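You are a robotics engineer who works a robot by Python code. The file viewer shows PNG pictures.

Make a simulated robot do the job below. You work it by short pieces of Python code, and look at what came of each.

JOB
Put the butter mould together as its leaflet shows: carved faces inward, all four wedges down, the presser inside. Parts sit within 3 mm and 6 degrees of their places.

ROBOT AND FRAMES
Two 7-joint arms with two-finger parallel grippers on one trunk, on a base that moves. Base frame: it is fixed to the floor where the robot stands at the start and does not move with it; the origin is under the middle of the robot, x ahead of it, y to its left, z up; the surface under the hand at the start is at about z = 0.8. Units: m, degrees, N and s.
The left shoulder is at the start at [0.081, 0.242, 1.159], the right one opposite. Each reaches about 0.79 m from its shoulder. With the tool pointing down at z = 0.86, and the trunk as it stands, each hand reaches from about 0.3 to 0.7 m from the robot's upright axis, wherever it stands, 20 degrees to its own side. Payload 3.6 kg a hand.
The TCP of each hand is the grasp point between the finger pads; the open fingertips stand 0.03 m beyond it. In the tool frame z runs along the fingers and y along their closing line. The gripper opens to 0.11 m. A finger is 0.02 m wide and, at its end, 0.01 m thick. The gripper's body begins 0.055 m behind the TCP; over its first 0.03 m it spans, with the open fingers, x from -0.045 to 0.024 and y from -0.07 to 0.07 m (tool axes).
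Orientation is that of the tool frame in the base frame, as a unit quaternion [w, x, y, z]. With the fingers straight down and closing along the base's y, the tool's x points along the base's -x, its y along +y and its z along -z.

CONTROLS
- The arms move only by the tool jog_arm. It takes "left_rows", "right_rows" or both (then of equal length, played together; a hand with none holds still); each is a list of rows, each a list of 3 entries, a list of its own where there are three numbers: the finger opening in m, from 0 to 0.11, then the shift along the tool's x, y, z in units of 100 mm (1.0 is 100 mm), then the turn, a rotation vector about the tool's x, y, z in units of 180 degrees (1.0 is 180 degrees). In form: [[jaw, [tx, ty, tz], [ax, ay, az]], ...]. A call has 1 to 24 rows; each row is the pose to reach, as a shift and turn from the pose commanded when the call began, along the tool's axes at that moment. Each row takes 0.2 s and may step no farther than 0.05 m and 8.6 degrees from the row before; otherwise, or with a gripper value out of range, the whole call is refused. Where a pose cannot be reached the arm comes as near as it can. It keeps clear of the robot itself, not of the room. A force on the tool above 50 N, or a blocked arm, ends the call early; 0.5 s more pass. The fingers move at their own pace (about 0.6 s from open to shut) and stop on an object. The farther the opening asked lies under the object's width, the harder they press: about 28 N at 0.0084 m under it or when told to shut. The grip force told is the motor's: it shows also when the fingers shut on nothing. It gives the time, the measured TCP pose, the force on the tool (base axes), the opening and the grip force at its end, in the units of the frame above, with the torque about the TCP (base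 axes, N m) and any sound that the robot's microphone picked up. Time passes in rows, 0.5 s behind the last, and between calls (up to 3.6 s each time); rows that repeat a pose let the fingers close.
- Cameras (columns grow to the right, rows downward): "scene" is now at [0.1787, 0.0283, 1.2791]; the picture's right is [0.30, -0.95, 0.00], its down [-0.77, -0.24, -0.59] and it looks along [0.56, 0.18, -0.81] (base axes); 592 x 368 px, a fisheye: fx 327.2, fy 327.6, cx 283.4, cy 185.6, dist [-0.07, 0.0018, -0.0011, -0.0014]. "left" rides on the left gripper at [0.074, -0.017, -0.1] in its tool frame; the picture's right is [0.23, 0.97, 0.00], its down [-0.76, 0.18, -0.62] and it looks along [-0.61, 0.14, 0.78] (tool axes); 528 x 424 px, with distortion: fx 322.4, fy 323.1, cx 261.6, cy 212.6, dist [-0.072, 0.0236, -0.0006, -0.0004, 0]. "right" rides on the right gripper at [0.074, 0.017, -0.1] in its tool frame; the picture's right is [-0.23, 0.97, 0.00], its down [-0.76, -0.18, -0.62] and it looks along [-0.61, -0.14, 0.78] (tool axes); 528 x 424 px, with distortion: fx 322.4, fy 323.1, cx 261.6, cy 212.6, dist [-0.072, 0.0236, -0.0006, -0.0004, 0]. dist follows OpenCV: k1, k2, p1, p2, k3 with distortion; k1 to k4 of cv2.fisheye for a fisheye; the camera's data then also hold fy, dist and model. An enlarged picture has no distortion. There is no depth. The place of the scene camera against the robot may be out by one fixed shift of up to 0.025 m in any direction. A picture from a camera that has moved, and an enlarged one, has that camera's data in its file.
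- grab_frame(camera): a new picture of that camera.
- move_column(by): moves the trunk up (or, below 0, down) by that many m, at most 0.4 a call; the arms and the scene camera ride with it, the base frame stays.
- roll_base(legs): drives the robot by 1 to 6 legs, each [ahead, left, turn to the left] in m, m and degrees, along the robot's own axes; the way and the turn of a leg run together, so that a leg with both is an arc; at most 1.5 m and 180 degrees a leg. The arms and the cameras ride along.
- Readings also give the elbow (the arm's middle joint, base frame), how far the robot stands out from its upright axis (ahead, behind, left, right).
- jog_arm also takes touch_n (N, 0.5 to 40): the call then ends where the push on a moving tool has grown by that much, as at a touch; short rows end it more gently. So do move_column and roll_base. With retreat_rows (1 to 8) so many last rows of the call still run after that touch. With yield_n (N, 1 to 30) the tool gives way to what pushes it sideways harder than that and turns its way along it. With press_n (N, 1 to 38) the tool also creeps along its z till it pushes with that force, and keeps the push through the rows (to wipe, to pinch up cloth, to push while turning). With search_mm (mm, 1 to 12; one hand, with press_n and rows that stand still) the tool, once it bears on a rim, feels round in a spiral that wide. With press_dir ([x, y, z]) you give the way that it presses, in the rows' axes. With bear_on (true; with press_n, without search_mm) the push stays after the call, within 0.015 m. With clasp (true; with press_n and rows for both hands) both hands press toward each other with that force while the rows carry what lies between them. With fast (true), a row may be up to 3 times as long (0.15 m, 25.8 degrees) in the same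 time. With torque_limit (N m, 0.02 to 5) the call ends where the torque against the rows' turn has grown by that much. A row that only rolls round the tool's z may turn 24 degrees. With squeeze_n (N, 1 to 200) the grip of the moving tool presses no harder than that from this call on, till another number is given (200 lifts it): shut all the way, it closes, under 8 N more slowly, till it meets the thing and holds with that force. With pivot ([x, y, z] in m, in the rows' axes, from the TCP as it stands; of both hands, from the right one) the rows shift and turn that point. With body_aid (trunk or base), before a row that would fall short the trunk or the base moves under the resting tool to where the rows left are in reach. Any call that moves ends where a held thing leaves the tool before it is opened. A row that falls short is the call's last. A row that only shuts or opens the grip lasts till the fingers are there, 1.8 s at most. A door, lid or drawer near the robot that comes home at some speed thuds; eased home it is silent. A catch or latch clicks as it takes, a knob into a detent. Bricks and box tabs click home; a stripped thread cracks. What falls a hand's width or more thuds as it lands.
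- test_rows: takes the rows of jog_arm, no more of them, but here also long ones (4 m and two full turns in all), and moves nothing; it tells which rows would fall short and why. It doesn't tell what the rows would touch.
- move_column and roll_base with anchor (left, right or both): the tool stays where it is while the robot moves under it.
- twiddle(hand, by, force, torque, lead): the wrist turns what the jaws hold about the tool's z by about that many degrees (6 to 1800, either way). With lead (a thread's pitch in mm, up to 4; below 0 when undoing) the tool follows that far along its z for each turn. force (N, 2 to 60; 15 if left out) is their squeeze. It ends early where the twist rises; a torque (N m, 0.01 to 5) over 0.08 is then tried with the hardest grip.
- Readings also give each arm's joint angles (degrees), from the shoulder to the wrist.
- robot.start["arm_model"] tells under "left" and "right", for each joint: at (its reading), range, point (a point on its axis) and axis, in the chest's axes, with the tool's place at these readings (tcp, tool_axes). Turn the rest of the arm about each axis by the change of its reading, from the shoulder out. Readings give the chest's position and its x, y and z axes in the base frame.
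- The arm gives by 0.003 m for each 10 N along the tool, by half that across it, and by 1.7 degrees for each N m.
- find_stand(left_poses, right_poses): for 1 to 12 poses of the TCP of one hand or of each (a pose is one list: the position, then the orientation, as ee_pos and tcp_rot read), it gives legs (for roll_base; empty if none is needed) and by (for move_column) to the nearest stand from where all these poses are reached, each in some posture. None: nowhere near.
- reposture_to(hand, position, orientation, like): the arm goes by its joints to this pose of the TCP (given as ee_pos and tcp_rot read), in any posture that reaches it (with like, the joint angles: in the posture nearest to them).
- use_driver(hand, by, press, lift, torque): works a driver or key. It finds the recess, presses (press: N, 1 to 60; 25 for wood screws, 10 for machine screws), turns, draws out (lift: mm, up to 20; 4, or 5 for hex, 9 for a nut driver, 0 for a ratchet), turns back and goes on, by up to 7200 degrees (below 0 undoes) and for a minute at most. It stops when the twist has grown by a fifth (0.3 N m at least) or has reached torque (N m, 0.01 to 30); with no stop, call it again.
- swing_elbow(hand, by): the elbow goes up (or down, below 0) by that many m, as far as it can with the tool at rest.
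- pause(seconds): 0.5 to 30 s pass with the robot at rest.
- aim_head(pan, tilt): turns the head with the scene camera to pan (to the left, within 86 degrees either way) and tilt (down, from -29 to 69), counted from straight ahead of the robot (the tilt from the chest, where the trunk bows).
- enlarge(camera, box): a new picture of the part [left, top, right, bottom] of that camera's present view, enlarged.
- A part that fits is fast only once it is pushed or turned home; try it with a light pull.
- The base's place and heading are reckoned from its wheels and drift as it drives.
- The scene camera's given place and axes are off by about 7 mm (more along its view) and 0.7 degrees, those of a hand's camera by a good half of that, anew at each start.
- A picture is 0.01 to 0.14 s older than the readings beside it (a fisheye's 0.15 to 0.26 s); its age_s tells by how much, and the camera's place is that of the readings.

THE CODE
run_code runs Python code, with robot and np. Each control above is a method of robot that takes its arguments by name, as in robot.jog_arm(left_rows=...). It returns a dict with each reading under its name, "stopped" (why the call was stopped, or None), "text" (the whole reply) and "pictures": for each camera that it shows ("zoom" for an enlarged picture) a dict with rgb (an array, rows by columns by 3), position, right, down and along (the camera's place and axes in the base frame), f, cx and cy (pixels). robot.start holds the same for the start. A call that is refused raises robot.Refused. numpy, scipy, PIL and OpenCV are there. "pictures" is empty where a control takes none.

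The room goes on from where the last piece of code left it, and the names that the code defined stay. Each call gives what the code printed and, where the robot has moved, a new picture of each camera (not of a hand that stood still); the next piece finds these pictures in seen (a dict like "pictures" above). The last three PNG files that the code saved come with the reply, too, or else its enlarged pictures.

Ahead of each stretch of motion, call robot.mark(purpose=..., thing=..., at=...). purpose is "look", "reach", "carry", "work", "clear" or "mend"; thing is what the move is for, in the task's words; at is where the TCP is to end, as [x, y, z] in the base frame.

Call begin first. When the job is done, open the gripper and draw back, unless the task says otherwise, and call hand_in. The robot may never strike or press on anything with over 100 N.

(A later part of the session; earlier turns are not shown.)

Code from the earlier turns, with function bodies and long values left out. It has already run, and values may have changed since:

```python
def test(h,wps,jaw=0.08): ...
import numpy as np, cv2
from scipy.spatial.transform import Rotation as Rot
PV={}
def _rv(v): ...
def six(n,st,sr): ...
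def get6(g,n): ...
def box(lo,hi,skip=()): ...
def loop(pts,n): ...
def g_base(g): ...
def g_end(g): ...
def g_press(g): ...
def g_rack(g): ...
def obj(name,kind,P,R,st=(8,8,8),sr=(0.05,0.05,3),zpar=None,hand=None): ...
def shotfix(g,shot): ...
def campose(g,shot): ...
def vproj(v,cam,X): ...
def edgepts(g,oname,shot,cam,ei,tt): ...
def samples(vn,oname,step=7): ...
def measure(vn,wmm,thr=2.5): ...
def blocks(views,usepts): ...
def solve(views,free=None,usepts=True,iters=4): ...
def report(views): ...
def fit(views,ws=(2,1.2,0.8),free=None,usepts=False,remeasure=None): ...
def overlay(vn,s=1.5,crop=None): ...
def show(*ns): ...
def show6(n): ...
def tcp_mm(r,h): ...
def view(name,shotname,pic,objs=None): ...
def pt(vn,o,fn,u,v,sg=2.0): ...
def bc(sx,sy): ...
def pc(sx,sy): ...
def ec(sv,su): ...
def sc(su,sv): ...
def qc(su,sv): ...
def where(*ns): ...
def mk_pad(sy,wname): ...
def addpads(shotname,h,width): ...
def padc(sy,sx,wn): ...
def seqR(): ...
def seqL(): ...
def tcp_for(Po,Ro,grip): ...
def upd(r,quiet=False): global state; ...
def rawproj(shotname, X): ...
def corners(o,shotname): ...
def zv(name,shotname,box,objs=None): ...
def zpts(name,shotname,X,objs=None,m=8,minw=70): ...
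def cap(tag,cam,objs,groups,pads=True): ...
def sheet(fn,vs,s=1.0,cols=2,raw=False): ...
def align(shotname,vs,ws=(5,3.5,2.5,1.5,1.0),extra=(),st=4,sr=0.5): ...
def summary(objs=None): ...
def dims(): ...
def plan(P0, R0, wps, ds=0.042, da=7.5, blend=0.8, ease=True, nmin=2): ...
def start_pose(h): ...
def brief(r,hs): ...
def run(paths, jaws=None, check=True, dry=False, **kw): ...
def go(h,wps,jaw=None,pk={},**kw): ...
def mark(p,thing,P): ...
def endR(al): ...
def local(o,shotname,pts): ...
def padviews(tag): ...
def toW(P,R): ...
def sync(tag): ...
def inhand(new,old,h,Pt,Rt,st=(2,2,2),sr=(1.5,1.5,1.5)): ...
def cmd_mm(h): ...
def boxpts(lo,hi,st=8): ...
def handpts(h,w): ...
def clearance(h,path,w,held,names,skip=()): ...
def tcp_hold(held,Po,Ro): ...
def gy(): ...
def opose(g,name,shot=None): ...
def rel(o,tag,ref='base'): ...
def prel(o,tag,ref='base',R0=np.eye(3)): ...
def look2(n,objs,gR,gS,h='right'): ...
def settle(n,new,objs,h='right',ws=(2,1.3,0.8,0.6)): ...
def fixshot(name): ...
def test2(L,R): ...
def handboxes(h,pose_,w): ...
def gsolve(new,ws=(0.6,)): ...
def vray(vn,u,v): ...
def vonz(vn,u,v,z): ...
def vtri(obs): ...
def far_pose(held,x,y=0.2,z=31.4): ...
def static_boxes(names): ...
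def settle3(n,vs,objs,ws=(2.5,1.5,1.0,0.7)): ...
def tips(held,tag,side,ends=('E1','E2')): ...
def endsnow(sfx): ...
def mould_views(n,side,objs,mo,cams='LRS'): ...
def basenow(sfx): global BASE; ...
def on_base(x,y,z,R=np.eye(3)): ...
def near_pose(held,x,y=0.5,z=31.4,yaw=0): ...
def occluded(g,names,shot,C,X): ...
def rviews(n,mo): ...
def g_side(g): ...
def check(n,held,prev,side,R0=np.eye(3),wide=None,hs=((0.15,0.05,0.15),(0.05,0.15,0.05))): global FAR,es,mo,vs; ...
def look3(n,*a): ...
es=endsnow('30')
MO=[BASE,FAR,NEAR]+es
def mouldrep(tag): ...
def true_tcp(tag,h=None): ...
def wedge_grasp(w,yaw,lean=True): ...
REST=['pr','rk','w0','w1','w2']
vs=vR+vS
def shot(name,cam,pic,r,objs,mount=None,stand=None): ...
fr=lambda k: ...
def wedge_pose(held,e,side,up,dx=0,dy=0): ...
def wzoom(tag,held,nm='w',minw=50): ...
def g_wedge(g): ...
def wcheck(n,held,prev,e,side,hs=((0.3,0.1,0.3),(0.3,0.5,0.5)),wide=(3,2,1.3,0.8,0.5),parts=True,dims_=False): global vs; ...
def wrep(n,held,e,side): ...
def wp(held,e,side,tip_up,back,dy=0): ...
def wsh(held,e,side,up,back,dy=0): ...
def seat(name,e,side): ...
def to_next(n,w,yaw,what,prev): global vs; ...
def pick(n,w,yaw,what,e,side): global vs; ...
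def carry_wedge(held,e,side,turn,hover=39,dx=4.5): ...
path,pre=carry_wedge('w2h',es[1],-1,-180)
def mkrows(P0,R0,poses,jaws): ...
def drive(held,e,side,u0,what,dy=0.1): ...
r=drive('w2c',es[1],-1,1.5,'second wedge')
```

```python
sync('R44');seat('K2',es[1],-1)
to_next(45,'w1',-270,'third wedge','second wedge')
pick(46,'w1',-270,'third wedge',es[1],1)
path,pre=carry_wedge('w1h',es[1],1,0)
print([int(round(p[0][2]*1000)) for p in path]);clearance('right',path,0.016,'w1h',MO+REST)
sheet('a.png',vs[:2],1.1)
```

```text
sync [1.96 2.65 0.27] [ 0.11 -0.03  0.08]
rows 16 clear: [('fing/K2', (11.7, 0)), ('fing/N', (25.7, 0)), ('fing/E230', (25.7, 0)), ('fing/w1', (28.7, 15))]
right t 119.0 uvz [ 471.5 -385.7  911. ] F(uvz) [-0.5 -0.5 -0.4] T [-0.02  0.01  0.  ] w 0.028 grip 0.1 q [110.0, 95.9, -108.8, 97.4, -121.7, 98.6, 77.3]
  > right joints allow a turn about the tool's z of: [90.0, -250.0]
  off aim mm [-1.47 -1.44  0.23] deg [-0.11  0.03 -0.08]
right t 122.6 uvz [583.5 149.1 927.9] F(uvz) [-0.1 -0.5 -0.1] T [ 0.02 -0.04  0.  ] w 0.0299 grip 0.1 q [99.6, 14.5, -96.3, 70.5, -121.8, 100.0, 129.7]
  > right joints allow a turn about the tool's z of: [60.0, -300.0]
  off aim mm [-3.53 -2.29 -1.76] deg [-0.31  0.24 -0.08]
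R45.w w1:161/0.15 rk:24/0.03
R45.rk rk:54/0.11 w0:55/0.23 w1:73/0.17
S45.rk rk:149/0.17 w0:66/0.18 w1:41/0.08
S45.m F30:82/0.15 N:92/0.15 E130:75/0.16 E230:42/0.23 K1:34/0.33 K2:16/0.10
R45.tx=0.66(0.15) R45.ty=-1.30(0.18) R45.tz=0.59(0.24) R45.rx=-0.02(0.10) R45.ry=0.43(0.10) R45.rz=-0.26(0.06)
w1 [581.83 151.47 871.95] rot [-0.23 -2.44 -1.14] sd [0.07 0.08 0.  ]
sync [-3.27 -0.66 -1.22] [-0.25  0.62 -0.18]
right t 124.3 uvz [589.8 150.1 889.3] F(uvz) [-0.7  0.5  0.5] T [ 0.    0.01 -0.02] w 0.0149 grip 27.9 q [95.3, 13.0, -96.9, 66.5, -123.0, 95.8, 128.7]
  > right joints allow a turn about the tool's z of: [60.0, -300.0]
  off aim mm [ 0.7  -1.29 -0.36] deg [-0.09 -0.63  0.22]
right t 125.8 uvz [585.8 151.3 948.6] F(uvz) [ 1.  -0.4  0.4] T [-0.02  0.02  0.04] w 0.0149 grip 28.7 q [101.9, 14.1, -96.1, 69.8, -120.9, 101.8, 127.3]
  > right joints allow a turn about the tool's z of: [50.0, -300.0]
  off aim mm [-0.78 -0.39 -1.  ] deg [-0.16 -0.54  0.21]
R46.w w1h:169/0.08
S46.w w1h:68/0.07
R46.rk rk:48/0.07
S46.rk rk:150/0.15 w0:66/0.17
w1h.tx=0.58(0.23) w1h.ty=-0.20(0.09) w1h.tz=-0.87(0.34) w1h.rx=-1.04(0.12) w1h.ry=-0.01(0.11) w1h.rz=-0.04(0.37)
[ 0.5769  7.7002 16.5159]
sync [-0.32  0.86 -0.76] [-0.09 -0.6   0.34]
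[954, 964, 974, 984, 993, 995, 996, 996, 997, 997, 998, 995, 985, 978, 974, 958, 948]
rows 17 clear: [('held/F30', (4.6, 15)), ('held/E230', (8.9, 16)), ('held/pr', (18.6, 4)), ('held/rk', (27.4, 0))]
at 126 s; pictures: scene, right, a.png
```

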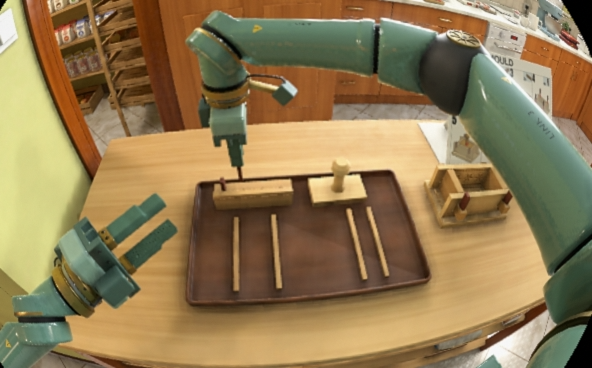

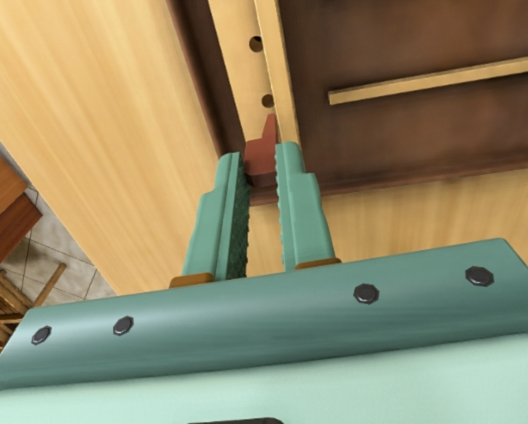

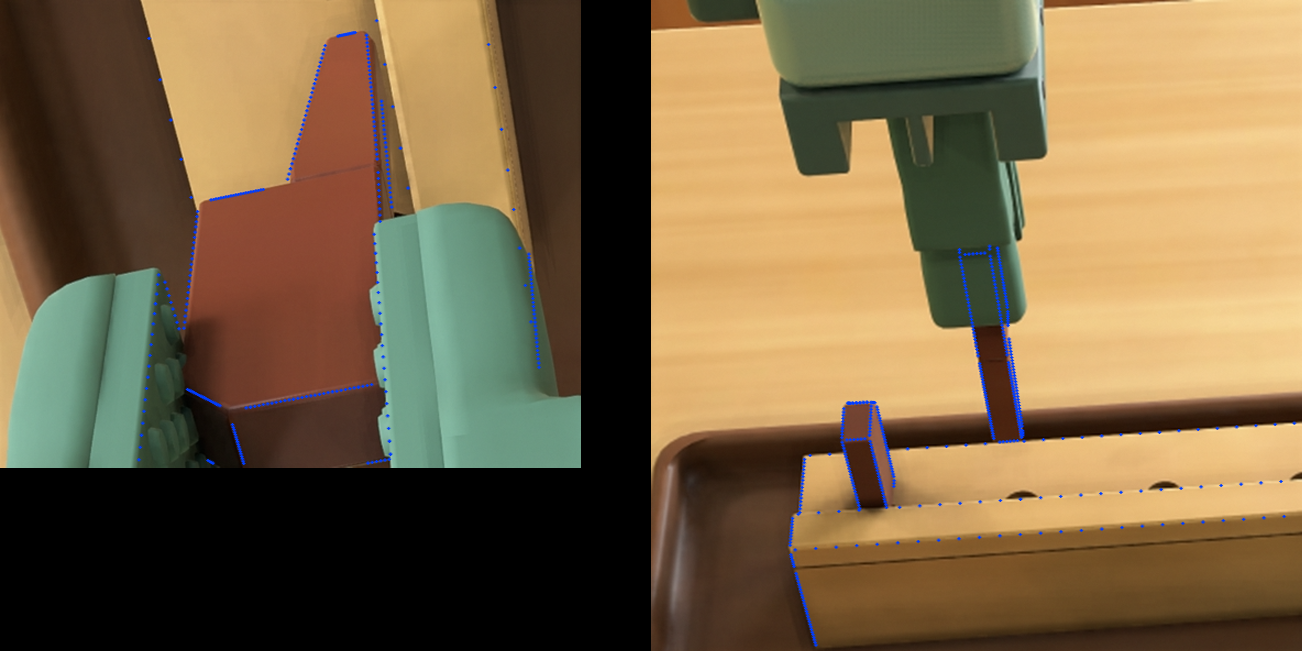

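```python
path,pre=carry_wedge('w1h',es[1],1,0,dx=6);clearance('right',path,0.016,'w1h',MO+REST)
r=run({'right':path})
assert r is not None
wcheck(47,'w1a','w1h',es[1],1);show6('R47');show6('w1a')
sheet('a.png',vs[:3],0.95,3)
```

```text
rows 17 clear: [('held/F30', (6.1, 15)), ('held/E230', (8.9, 16)), ('held/pr', (18.6, 4)), ('held/rk', (27.4, 0))]
right t 129.7 uvz [ 584.4 -391.8  945.2] F(uvz) [ 0.5  0.4 -0.9] T [-0.03 -0.01 -0.02] w 0.0149 grip 27.7 q [109.2, 75.5, -106.4, 68.7, -115.7, 99.9, 67.3]
  > right joints allow a turn about the tool's z of: [100.0, -240.0]
  off aim mm [ 1.74 -2.46 -2.58] deg [ 0.37  0.26 -0.04]
R47.w F30:12/0.27 E230:141/0.15 w1a:126/0.09
S47.w F30:61/0.13 N:17/0.03 E130:6/0.01 E230:68/0.23 w1a:57/0.12 K2:13/0.04
L47.w F30:81/0.10 E130:76/0.13 E230:34/0.25 w1a:99/0.10
tip: back at 51.63  y 0.59  above tenon 7.23 | shoulder: back 51.74 y 0.50 above 37.28 deg [ 0.18  0.2  -0.65]
board face at 43.91 hole to 53.31
R47.tx=-0.95(0.11) R47.ty=-0.35(0.13) R47.tz=-0.18(0.13) R47.rx=-0.09(0.07) R47.ry=-0.14(0.06) R47.rz=-0.26(0.04)
w1a.tx=-0.13(0.12) w1a.ty=0.10(0.06) w1a.tz=0.15(0.13) w1a.rx=-0.12(0.08) w1a.ry=0.12(0.11) w1a.rz=0.43(0.27)
at 130 s; pictures: scene, right, a.png
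```

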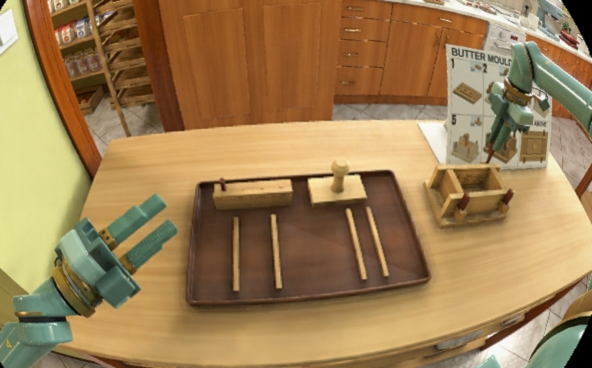

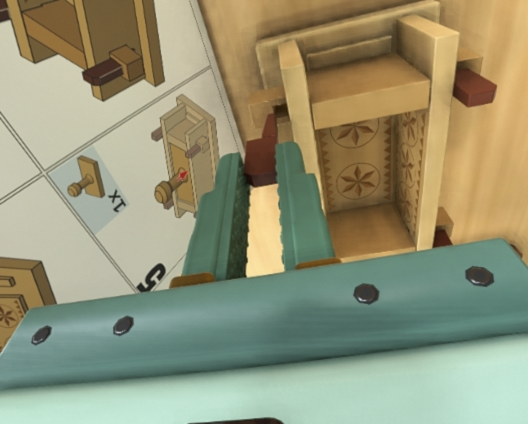

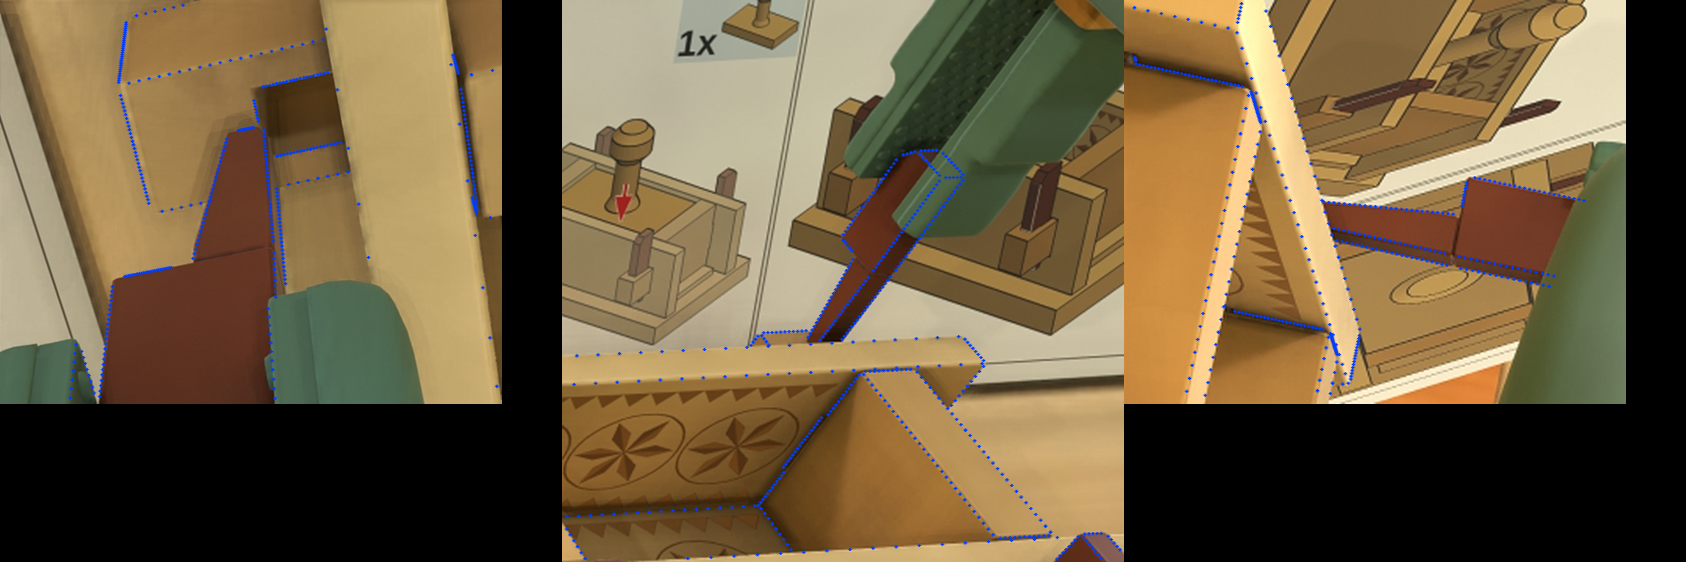

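```python
sync('R47')
r=run({'right':[wp('w1a',es[1],1,5.5,48,0.6),wp('w1a',es[1],1,3.5,46,0.6),wp('w1a',es[1],1,2.3,45.4,0.6)]})
wcheck(48,'w1b','w1a',es[1],1,hs=((0.15,0.05,0.15),(0.15,0.2,0.3)))
sheet('a.png',vs[:3],0.95,3,raw=True)
```

```text
sync [ 2.01 -0.09 -1.64] [ 0.29  0.12 -0.18]
right t 130.8 uvz [ 576.6 -389.9  940.5] F(uvz) [-0.1 -0.5  0.4] T [-0.02 -0.    0.02] w 0.0149 grip 27.8 q [108.8, 77.4, -106.2, 71.7, -115.9, 98.6, 68.7]
  > right joints allow a turn about the tool's z of: [100.0, -240.0]
  off aim mm [-1.54 -1.1  -0.74] deg [ 0.24 -0.24 -0.1 ]
R48.w F30:10/0.23 E230:155/0.18 w1b:128/0.07
S48.w F30:61/0.14 N:26/0.06 E130:6/0.04 E230:59/0.24 w1b:43/0.15 K1:11/0.16 K2:19/0.10
L48.w F30:84/0.08 E130:75/0.11 E230:35/0.28 w1b:86/0.13
tip: back at 45.20  y 1.33  above tenon 2.09 | shoulder: back 44.95 y 1.25 above 32.14 deg [ 0.15 -0.48 -0.56]
board face at 43.81 hole to 53.31
at 131 s; pictures: scene, right, a.png
```

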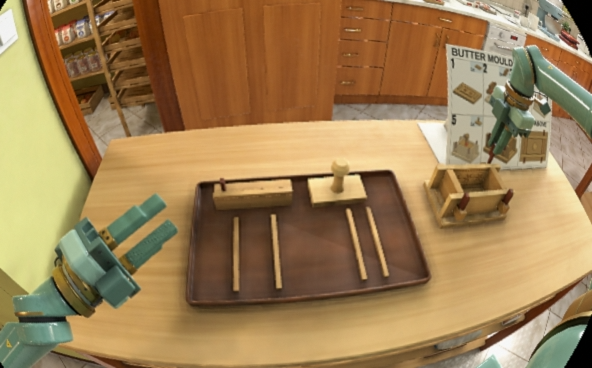

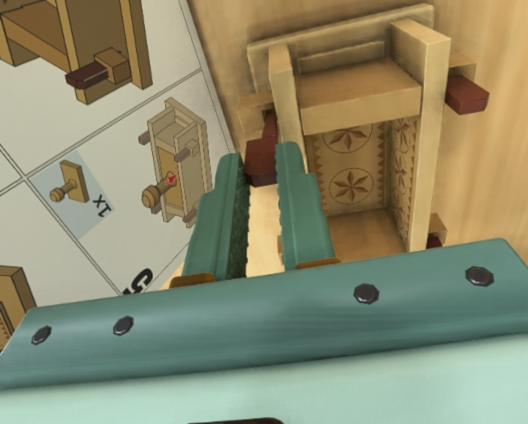

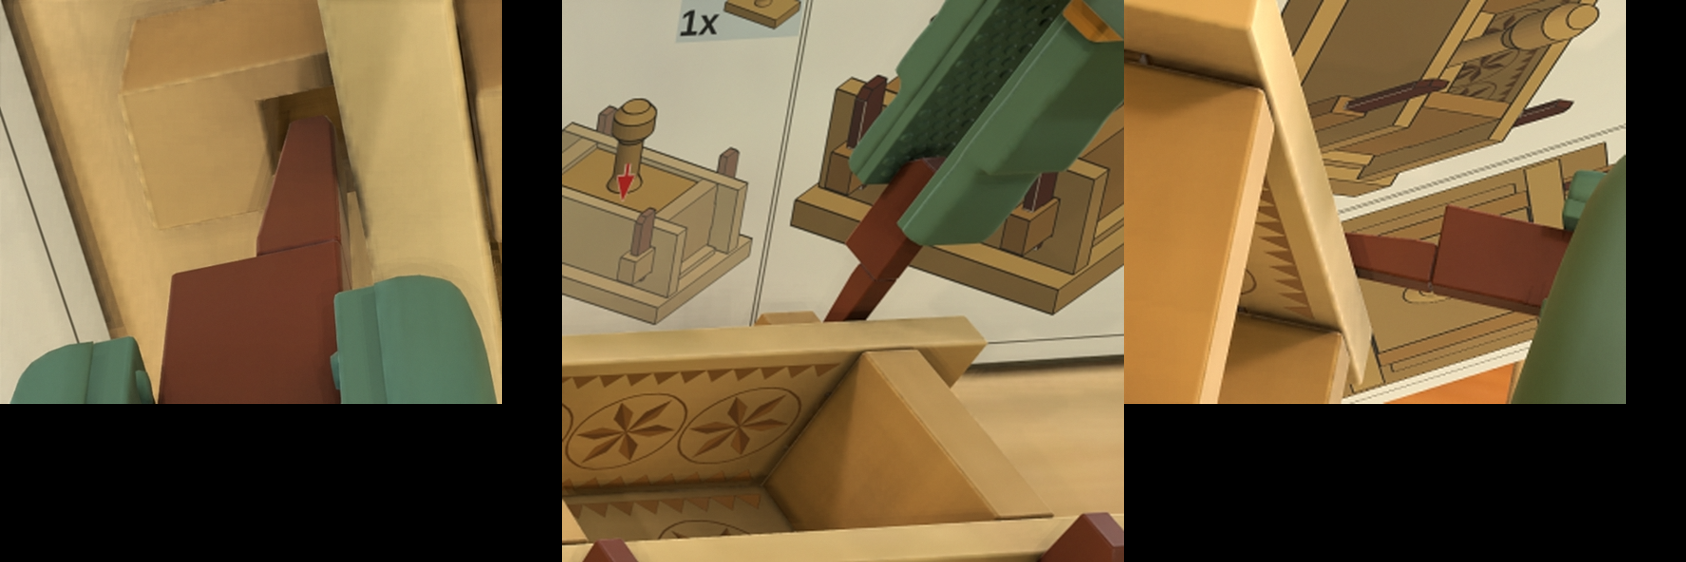

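```python
import inspect
sync('R48'); r=drive('w1b',es[1],1,2.0,'third wedge',dy=0.0)
print(r['text'][:700] if r else r)
wcheck(49,'w1c','w1b',es[1],1,hs=((0.2,0.05,0.7),(0.15,0.7,0.3)))
sheet('/tmp/c49.png',vs[:3],1,3)
```

```text
sync [-0.74  0.54 -0.09] [ 0.09 -0.34 -0.1 ]
right t 134.4 uvz [ 576.9 -391.5  908.5] F(uvz) [ 0.4 -0.3  2.3] T [-0.01 -0.01 -0.01] w 0.0149 grip 28.3 q [103.5, 76.3, -105.9, 70.3, -112.7, 92.8, 69.8]
STOPPED stopped in row 14 (right hand): the force on the tool changed by as much as was asked; the commanded pose now lies on the row's line, as far along as the tool got
  > right joints allow a turn about the tool's z of: [100.0, -240.0]
  > stopped in row 14 (right hand): the force on the tool changed by as much as was asked; the commanded pose now lies on the row's line, as far along as the tool got
  off aim mm [-0.16 -2.17  1.55] deg [-0.03  0.25  0.25]
time_s: 134.4
left_ee_pos: [0.2998, 0.3573, 1.0048]
left_tcp_rot: [0.613, 0.61, 0.355, 0.354]
left_contact_force: [0.0, 0.2, 0.0]
left_ft_torque: [0.02, -0.02, 0.03]
left_width: 0.0396
left_grip_force: 0.1
left_joint angles: [33.6, 53.2, -50.1, 134.4, 29.3, -12.1, -61.4]
left_elbow: [-0.1183, 0.5954, 0.9758]
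right_ee_pos: [0.6683, -0.1987, 0.9085]
right_tcp_rot: [-0.005, 0.797, -0.603, 0.004]
right_contact_force: [0.5, -0.2, 2.3]
right_ft_torque: [-0.01, -0.01, -0.01]
right_width: 0.0149
right_grip_force: 28.3
right_joint angles: [103.5, 76.3, -105.9, 70.3, -112.7, 92.8, 69.8]
right_elbow: [0.3963, -0.285, 1.1511]
right joints allow a turn about the tool's z of: [100.0, -240.0]
trunk travel 
R49.w F30:3/0.11 E230:101/0.07 w1c:23/0.02
S49.w F30:56/0.13 N:42/0.08 E130:18/0.03 E230:89/0.15 w1c:10/0.04 K1:39/0.16 K2:16/0.22
L49.w F30:98/0.09 E130:80/0.10 E230:35/0.09 w1c:12/0.04
tip: back at 44.35  y -0.20  above tenon -30.06 | shoulder: back 44.43 y -0.14 above -0.01 deg [-0.11  0.16  0.36]
board face at 44.05 hole to 53.31
at 134 s; pictures: scene, right, c49.png
```

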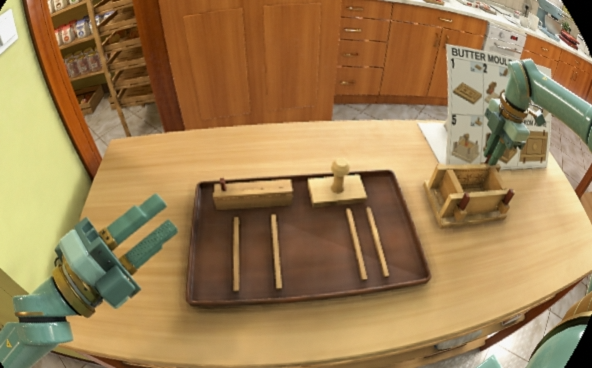

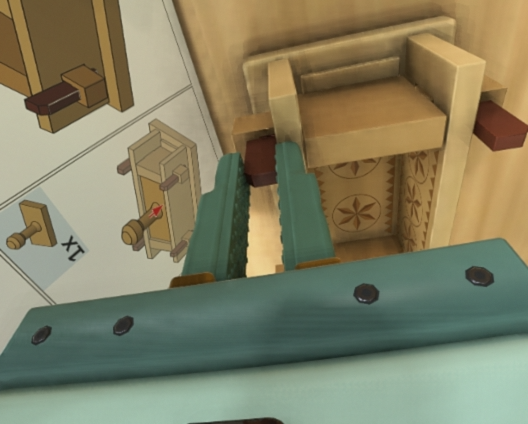

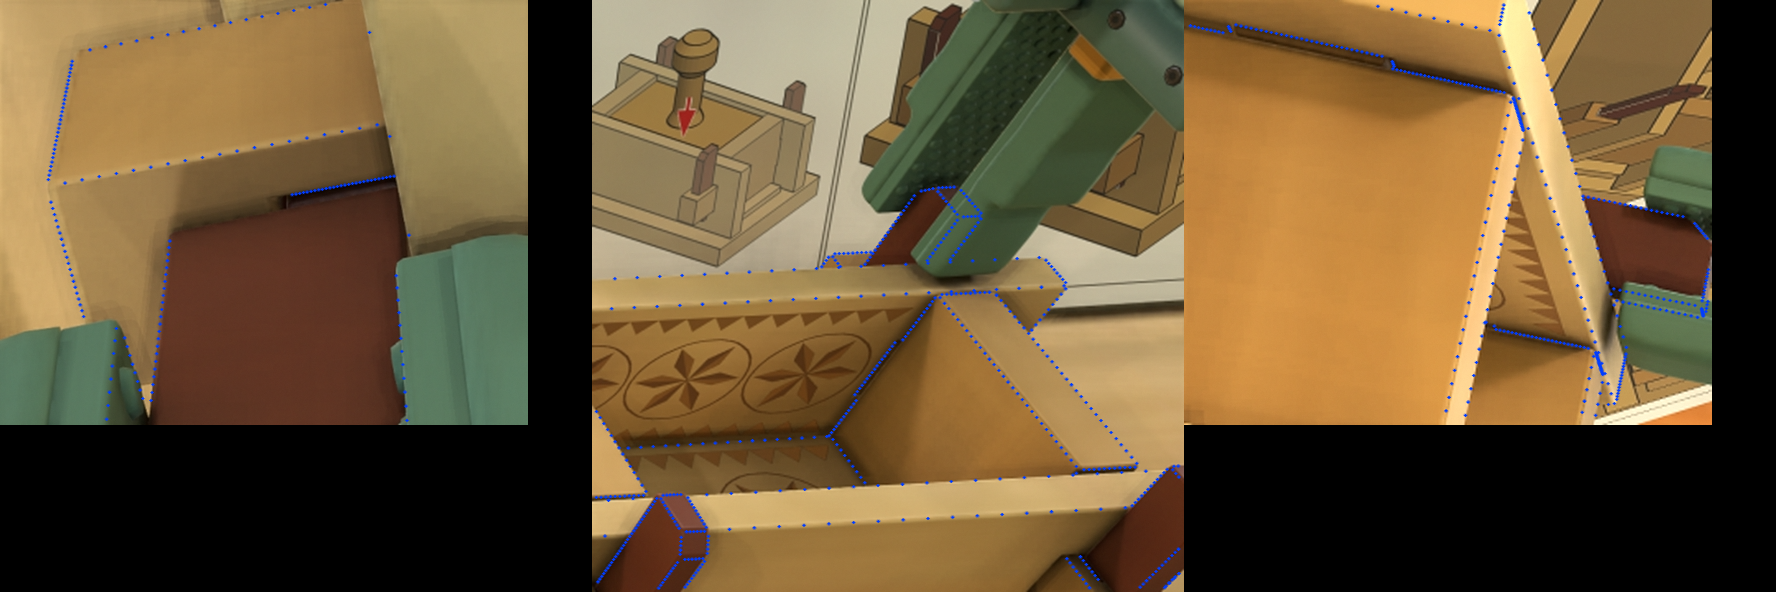

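```python
sync('R49'); seat('K3',es[1],1); to_next(50,'w0',-270,'fourth wedge','third wedge')
sheet('/tmp/c50.png',vs[:4],1,2)
```

```text
sync [0.63 2.22 0.55] [-0.01 -0.19  0.04]
rows 17 clear: [('fing/K3', (10.1, 0)), ('fing/F30', (23.7, 0)), ('fing/E230', (23.7, 0)), ('fing/w0', (28.7, 16))]
right t 134.9 uvz [ 575.8 -391.8  908.2] F(uvz) [0.6 0.1 1.3] T [0.02 0.   0.  ] w 0.028 grip 0.0 q [103.4, 76.5, -105.9, 70.4, -112.7, 92.7, 69.8]
  > right joints allow a turn about the tool's z of: [100.0, -240.0]
  off aim mm [-1.79 -2.58 -0.85] deg [ 0.01  0.19 -0.14]
right t 138.7 uvz [588.3 184.5 927.8] F(uvz) [-0.1  0.3  0.2] T [-0.02 -0.   -0.02] w 0.03 grip 0.1 q [99.3, 6.6, -96.4, 60.0, -120.8, 100.6, 126.5]
  > right joints allow a turn about the tool's z of: [50.0, -300.0]
  off aim mm [ 0.09 -3.13 -1.85] deg [-0.27  0.5   0.11]
R50.w w0:174/0.14 rk:66/0.07
R50.rk rk:71/0.07 w0:99/0.21
S50.rk rk:145/0.16 w0:49/0.11
S50.m F30:56/0.26 N:73/0.18 E130:75/0.13 K1:38/0.33
R50.tx=0.83(0.15) R50.ty=-0.51(0.19) R50.tz=-0.93(0.23) R50.rx=-0.06(0.10) R50.ry=-0.11(0.09) R50.rz=-0.29(0.06)
w0 [582.17 187.49 871.95] rot [-0.11 -3.94 -1.37] sd [0.08 0.07 0.  ]
sync [-0.18 -0.32 -2.82] [-0.26  0.44  0.01]
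at 139 s; pictures: scene, right, c50.png
```

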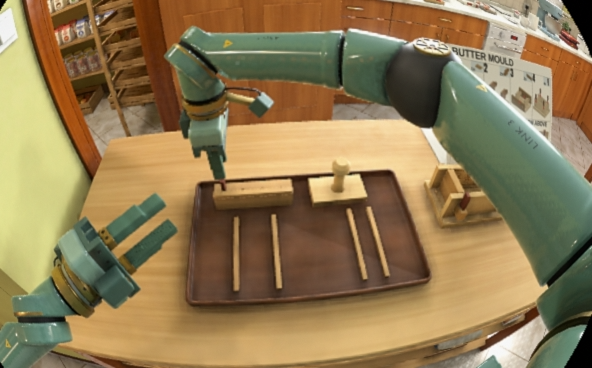

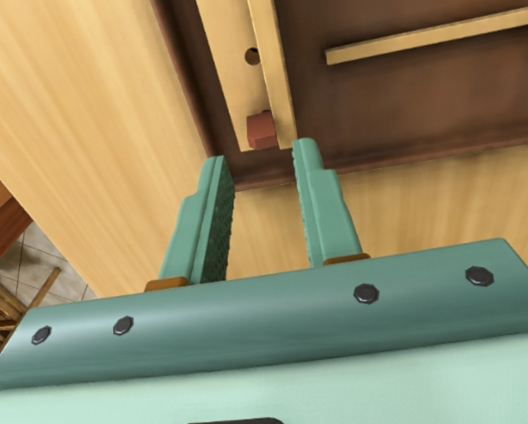

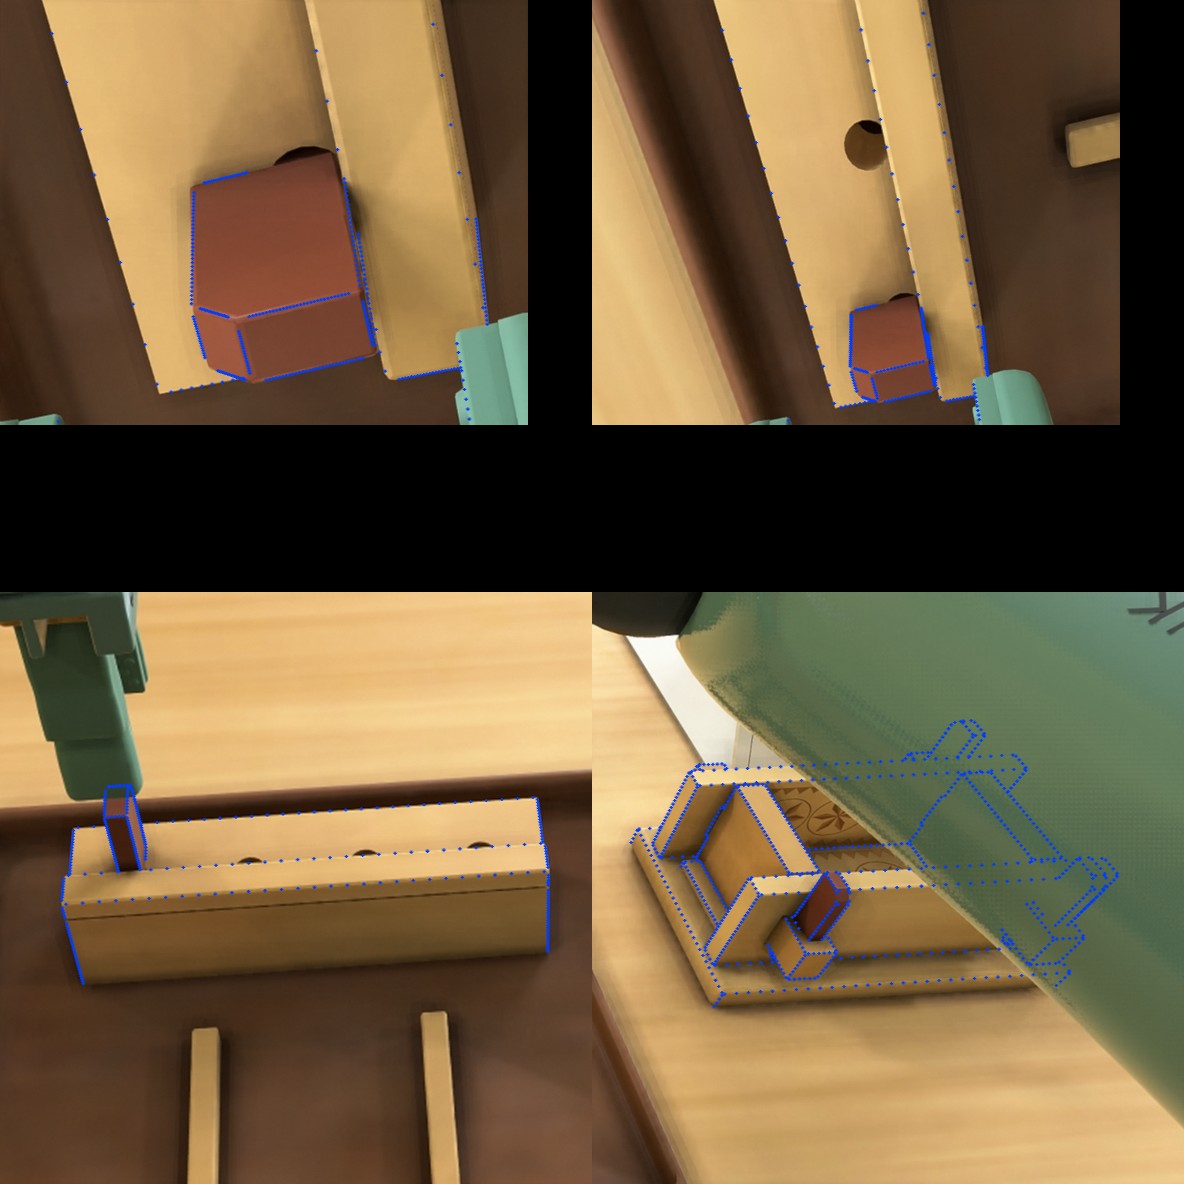

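```python
pick(51,'w0',-270,'fourth wedge',es[0],1)
path,pre=carry_wedge('w0h',es[0],1,0,dx=6); clearance('right',path,0.015,'w0h',MO+REST); print(test('right',path))
sheet('/tmp/c51.png',vs[:2],1,2)
```

```text
right t 140.3 uvz [588.  184.4 891.6] F(uvz) [-0.8 -0.6  1.2] T [-0.05  0.04 -0.01] w 0.015 grip 28.6 q [95.5, 7.0, -96.8, 61.0, -123.4, 95.6, 129.9]
  > right joints allow a turn about the tool's z of: [60.0, -300.0]
  off aim mm [-0.97 -2.9   1.76] deg [ 0.06 -0.08 -0.04]
right t 141.7 uvz [584.  184.2 951.2] F(uvz) [ 0.6  0.5 -1.4] T [ 0.01 -0.    0.04] w 0.015 grip 27.9 q [101.9, 8.4, -95.9, 64.6, -121.3, 101.4, 128.7]
  > right joints allow a turn about the tool's z of: [60.0, -300.0]
  off aim mm [-0.8  -3.28  1.5 ] deg [ 0.06 -0.08 -0.04]
R51.w w0h:193/0.07
S51.w w0h:65/0.05
R51.rk rk:89/0.06
S51.rk rk:149/0.13
w0h.tx=0.01(0.23) w0h.ty=0.09(0.09) w0h.tz=1.54(0.35) w0h.rx=0.24(0.11) w0h.ry=-0.08(0.11) w0h.rz=-0.08(0.37)
[ 0.0138  7.9887 18.9258]
sync [-0.1  -0.7   1.22] [ 0.04 -0.41 -0.17]
rows 15 clear: [('held/F30', (6.1, 14)), ('held/E130', (8.9, 14)), ('held/pr', (18.8, 5)), ('held/rk', (27.6, 0))]
every row is in reach
{'stopped': None, 'text': 'every row is in reach', 'every row is in reach': '', 'pictures': {}}
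at 142 s; pictures: scene, right, c51.png
```

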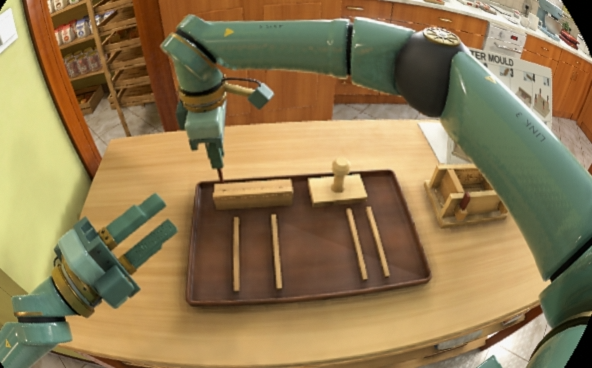

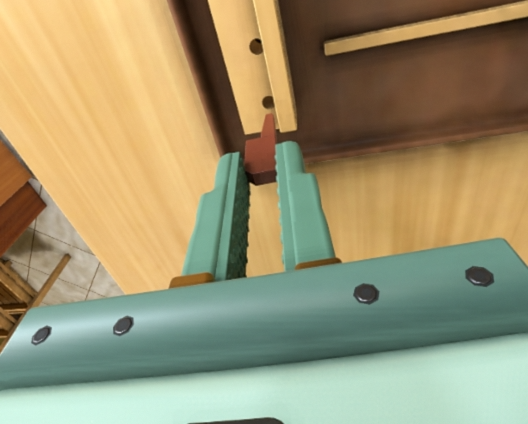

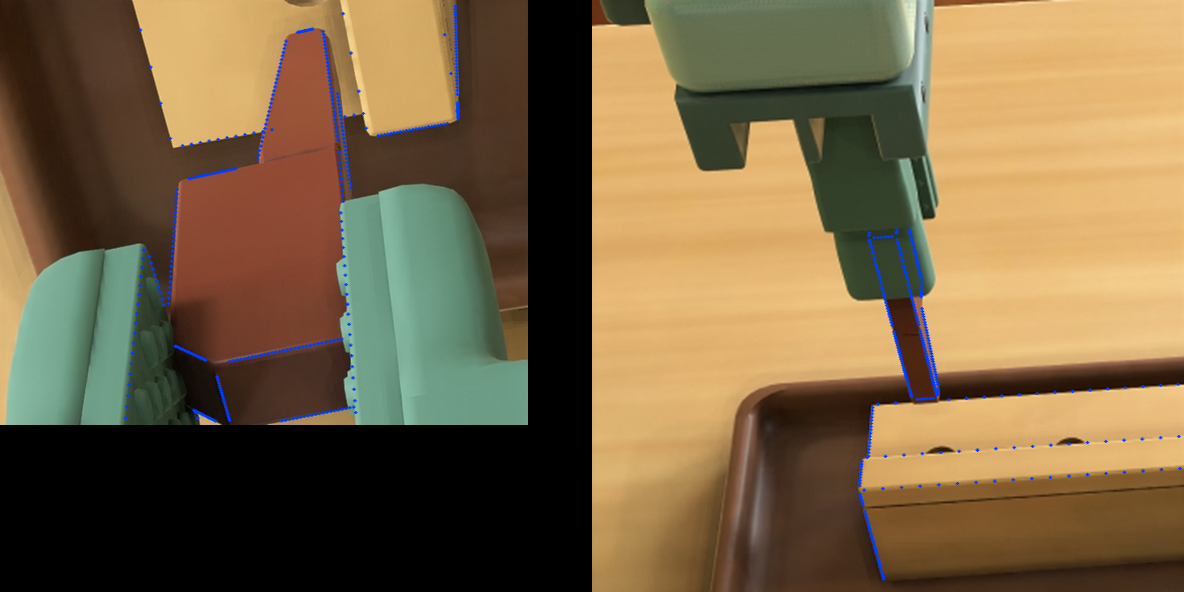

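```python
r=run({'right':path}); wcheck(52,'w0a','w0h',es[0],1)
sheet('/tmp/c52.png',vs[:3],1,3)
```

```text
right t 145.1 uvz [ 589.6 -269.1  949.7] F(uvz) [ 0.2 -0.3  0. ] T [ 0.01 -0.01 -0.04] w 0.015 grip 27.9 q [109.1, 69.4, -104.8, 84.0, -117.6, 101.8, 88.0]
  > right joints allow a turn about the tool's z of: [90.0, -260.0]
  off aim mm [ 0.47 -4.58 -0.24] deg [0.09 0.26 0.13]
R52.w F30:16/0.12 E130:167/0.13 w0a:136/0.09
S52.w F30:104/0.14 N:12/0.03 E130:96/0.11 w0a:71/0.13 K1:15/0.20
L52.w F30:62/0.07 E130:84/0.05 w0a:135/0.09
tip: back at 50.92  y -0.50  above tenon 8.10 | shoulder: back 51.05 y -0.35 above 38.15 deg [-0.29  0.25 -0.95]
board face at 44.93 hole to 53.31
at 145 s; pictures: scene, right, c52.png
```

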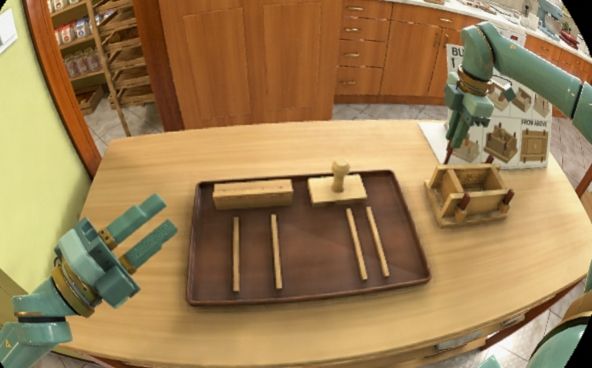

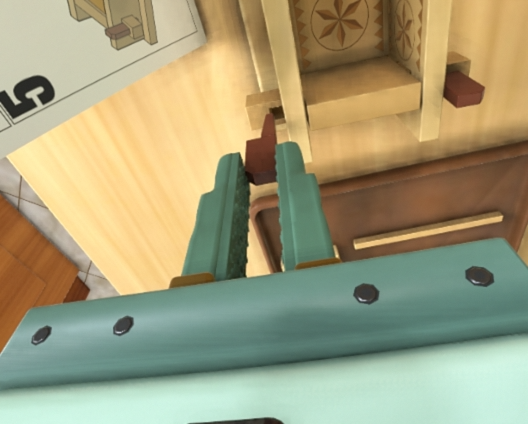

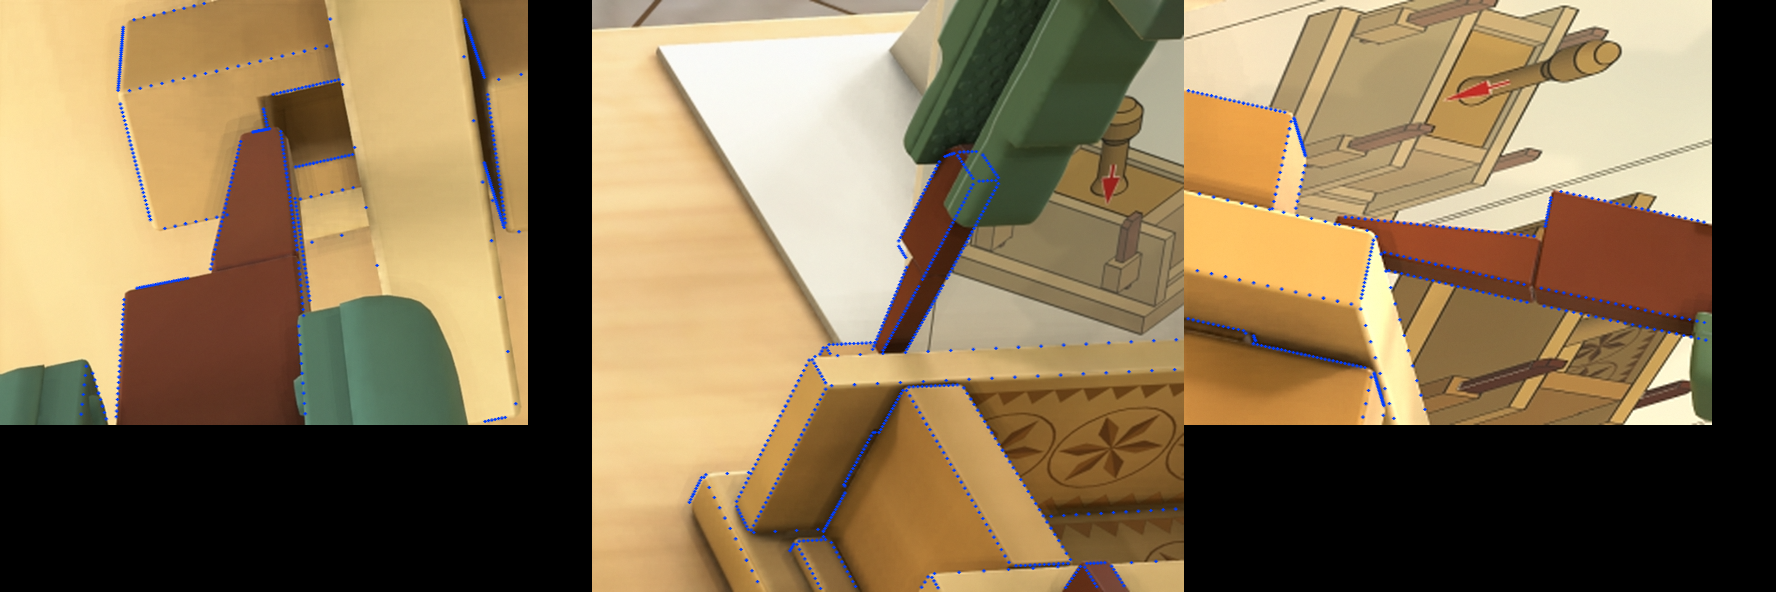

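```python
sync('R52'); h='w0a';e=es[0]
r=run({'right':[wp(h,e,1,5.5,48.3),wp(h,e,1,3.5,46.5),wp(h,e,1,2.3,45.9)]}); wcheck(53,'w0b','w0a',e,1)
sheet('/tmp/c53.png',vs[:3],1,3)
```

```text
sync [ 1.14 -1.15 -0.26] [-0.02  0.33  0.15]
right t 145.8 uvz [ 583.4 -266.4  943.5] F(uvz) [ 0.1  0.1 -0.1] T [-0.01  0.   -0.01] w 0.015 grip 27.6 q [108.2, 70.3, -104.5, 85.4, -117.1, 100.5, 88.2]
  > right joints allow a turn about the tool's z of: [80.0, -260.0]
  off aim mm [-1.57 -1.23 -0.42] deg [ 0.36 -0.15 -0.15]
R53.w F30:10/0.22 E130:157/0.15 w0b:129/0.12
S53.w F30:103/0.20 N:20/0.10 E130:78/0.05 w0b:55/0.13 K1:19/0.16
L53.w F30:74/0.10 E130:89/0.06 w0b:108/0.09
tip: back at 46.40  y 1.63  above tenon 1.98 | shoulder: back 46.44 y 1.52 above 32.03 deg [ 0.21  0.07 -0.24]
board face at 44.94 hole to 53.31
at 146 s; pictures: scene, right, c53.png
```

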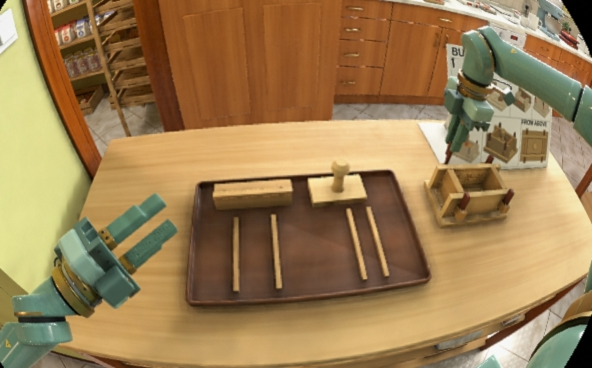

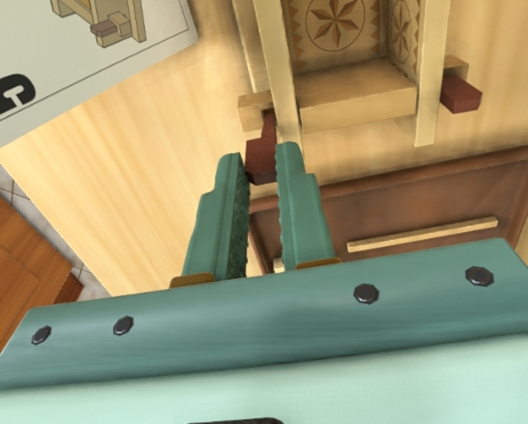

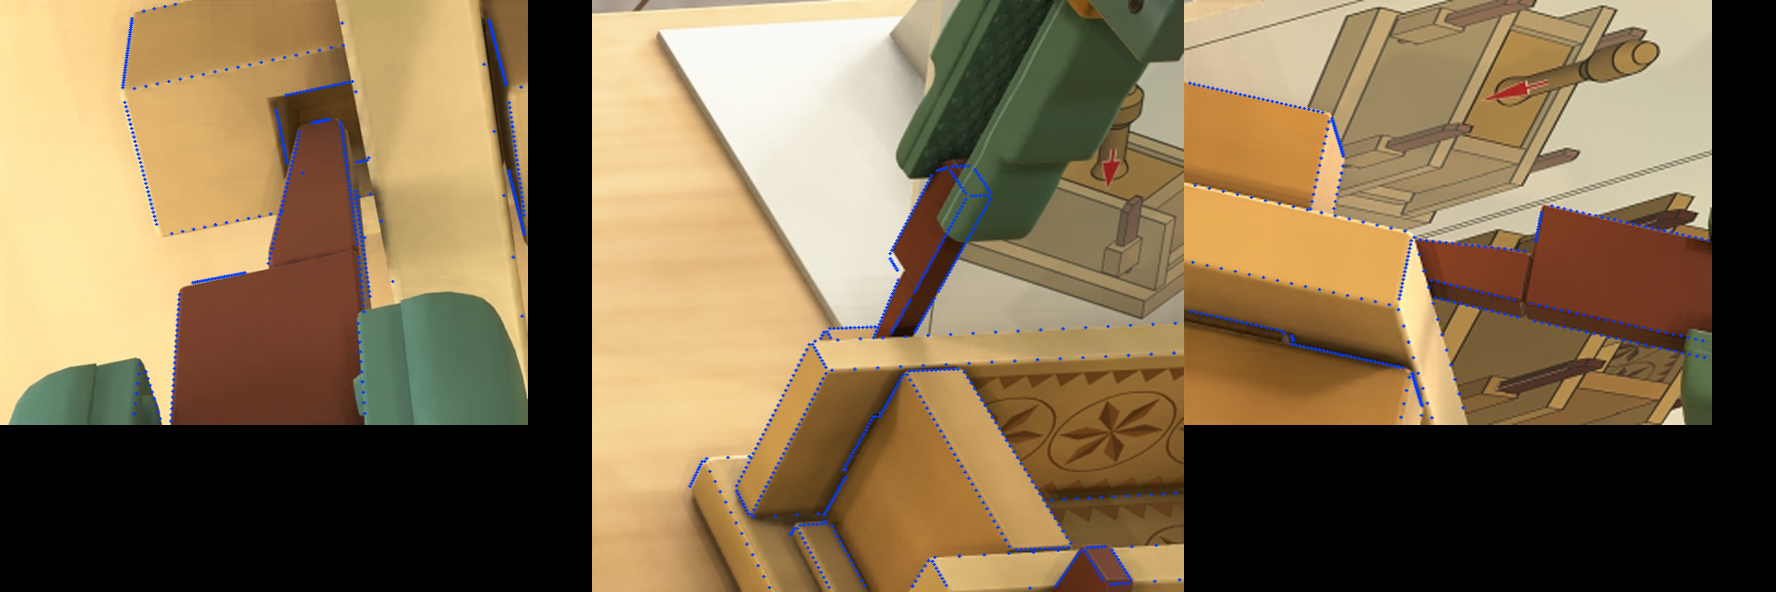

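```python
sync('R53'); h='w0b'; L=PV['pinL']
mark('work','fourth wedge',wedge_pose(h,e,1,0)[0])
seq=[(L+2.0,45.7),(L+1.4,45.7),(L-1,45.7),(L-3.5,45.6),(L-7,45.4),(18,45.2),(13,45.0),(8,44.8),(4,44.6),(2,44.5),(0.7,44.4),(-0.3,44.4),(-1.2,44.4),(-2,44.4)]
r=run({'right':[wsh(h,e,1,u,b,0.0) for u,b in seq]},touch_n=4.5)
wcheck(54,'w0c','w0b',e,1,hs=((0.2,0.05,0.7),(0.15,0.7,0.3)))
sheet('/tmp/c54.png',vs[:3],1,3)
```

```text
sync [0.6  0.99 0.22] [ 0.28 -0.02 -0.02]
right t 149.3 uvz [ 582.4 -265.6  912.1] F(uvz) [1.  0.4 2.1] T [-0.06 -0.05  0.  ] w 0.015 grip 27.9 q [103.5, 70.1, -104.2, 85.5, -116.5, 95.0, 90.5]
STOPPED stopped in row 14 (right hand): the force on the tool changed by as much as was asked; the commanded pose now lies on the row's line, as far along as the tool got
  > right joints allow a turn about the tool's z of: [80.0, -260.0]
  > stopped in row 14 (right hand): the force on the tool changed by as much as was asked; the commanded pose now lies on the row's line, as far along as the tool got
  off aim mm [-0.89 -0.35  1.97] deg [-0.21 -0.15  0.28]
R54.w F30:2/0.17 E130:103/0.07 w0c:27/0.02
S54.w F30:97/0.15 N:49/0.10 E130:85/0.08 w0c:11/0.06 K1:51/0.16
L54.w F30:108/0.16 E130:101/0.06 w0c:31/0.08
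tip: back at 44.77  y 0.06  above tenon -29.96 | shoulder: back 44.66 y 0.18 above 0.09 deg [-0.24 -0.2  -0.01]
board face at 44.16 hole to 53.31
at 149 s; pictures: scene, right, c54.png
```

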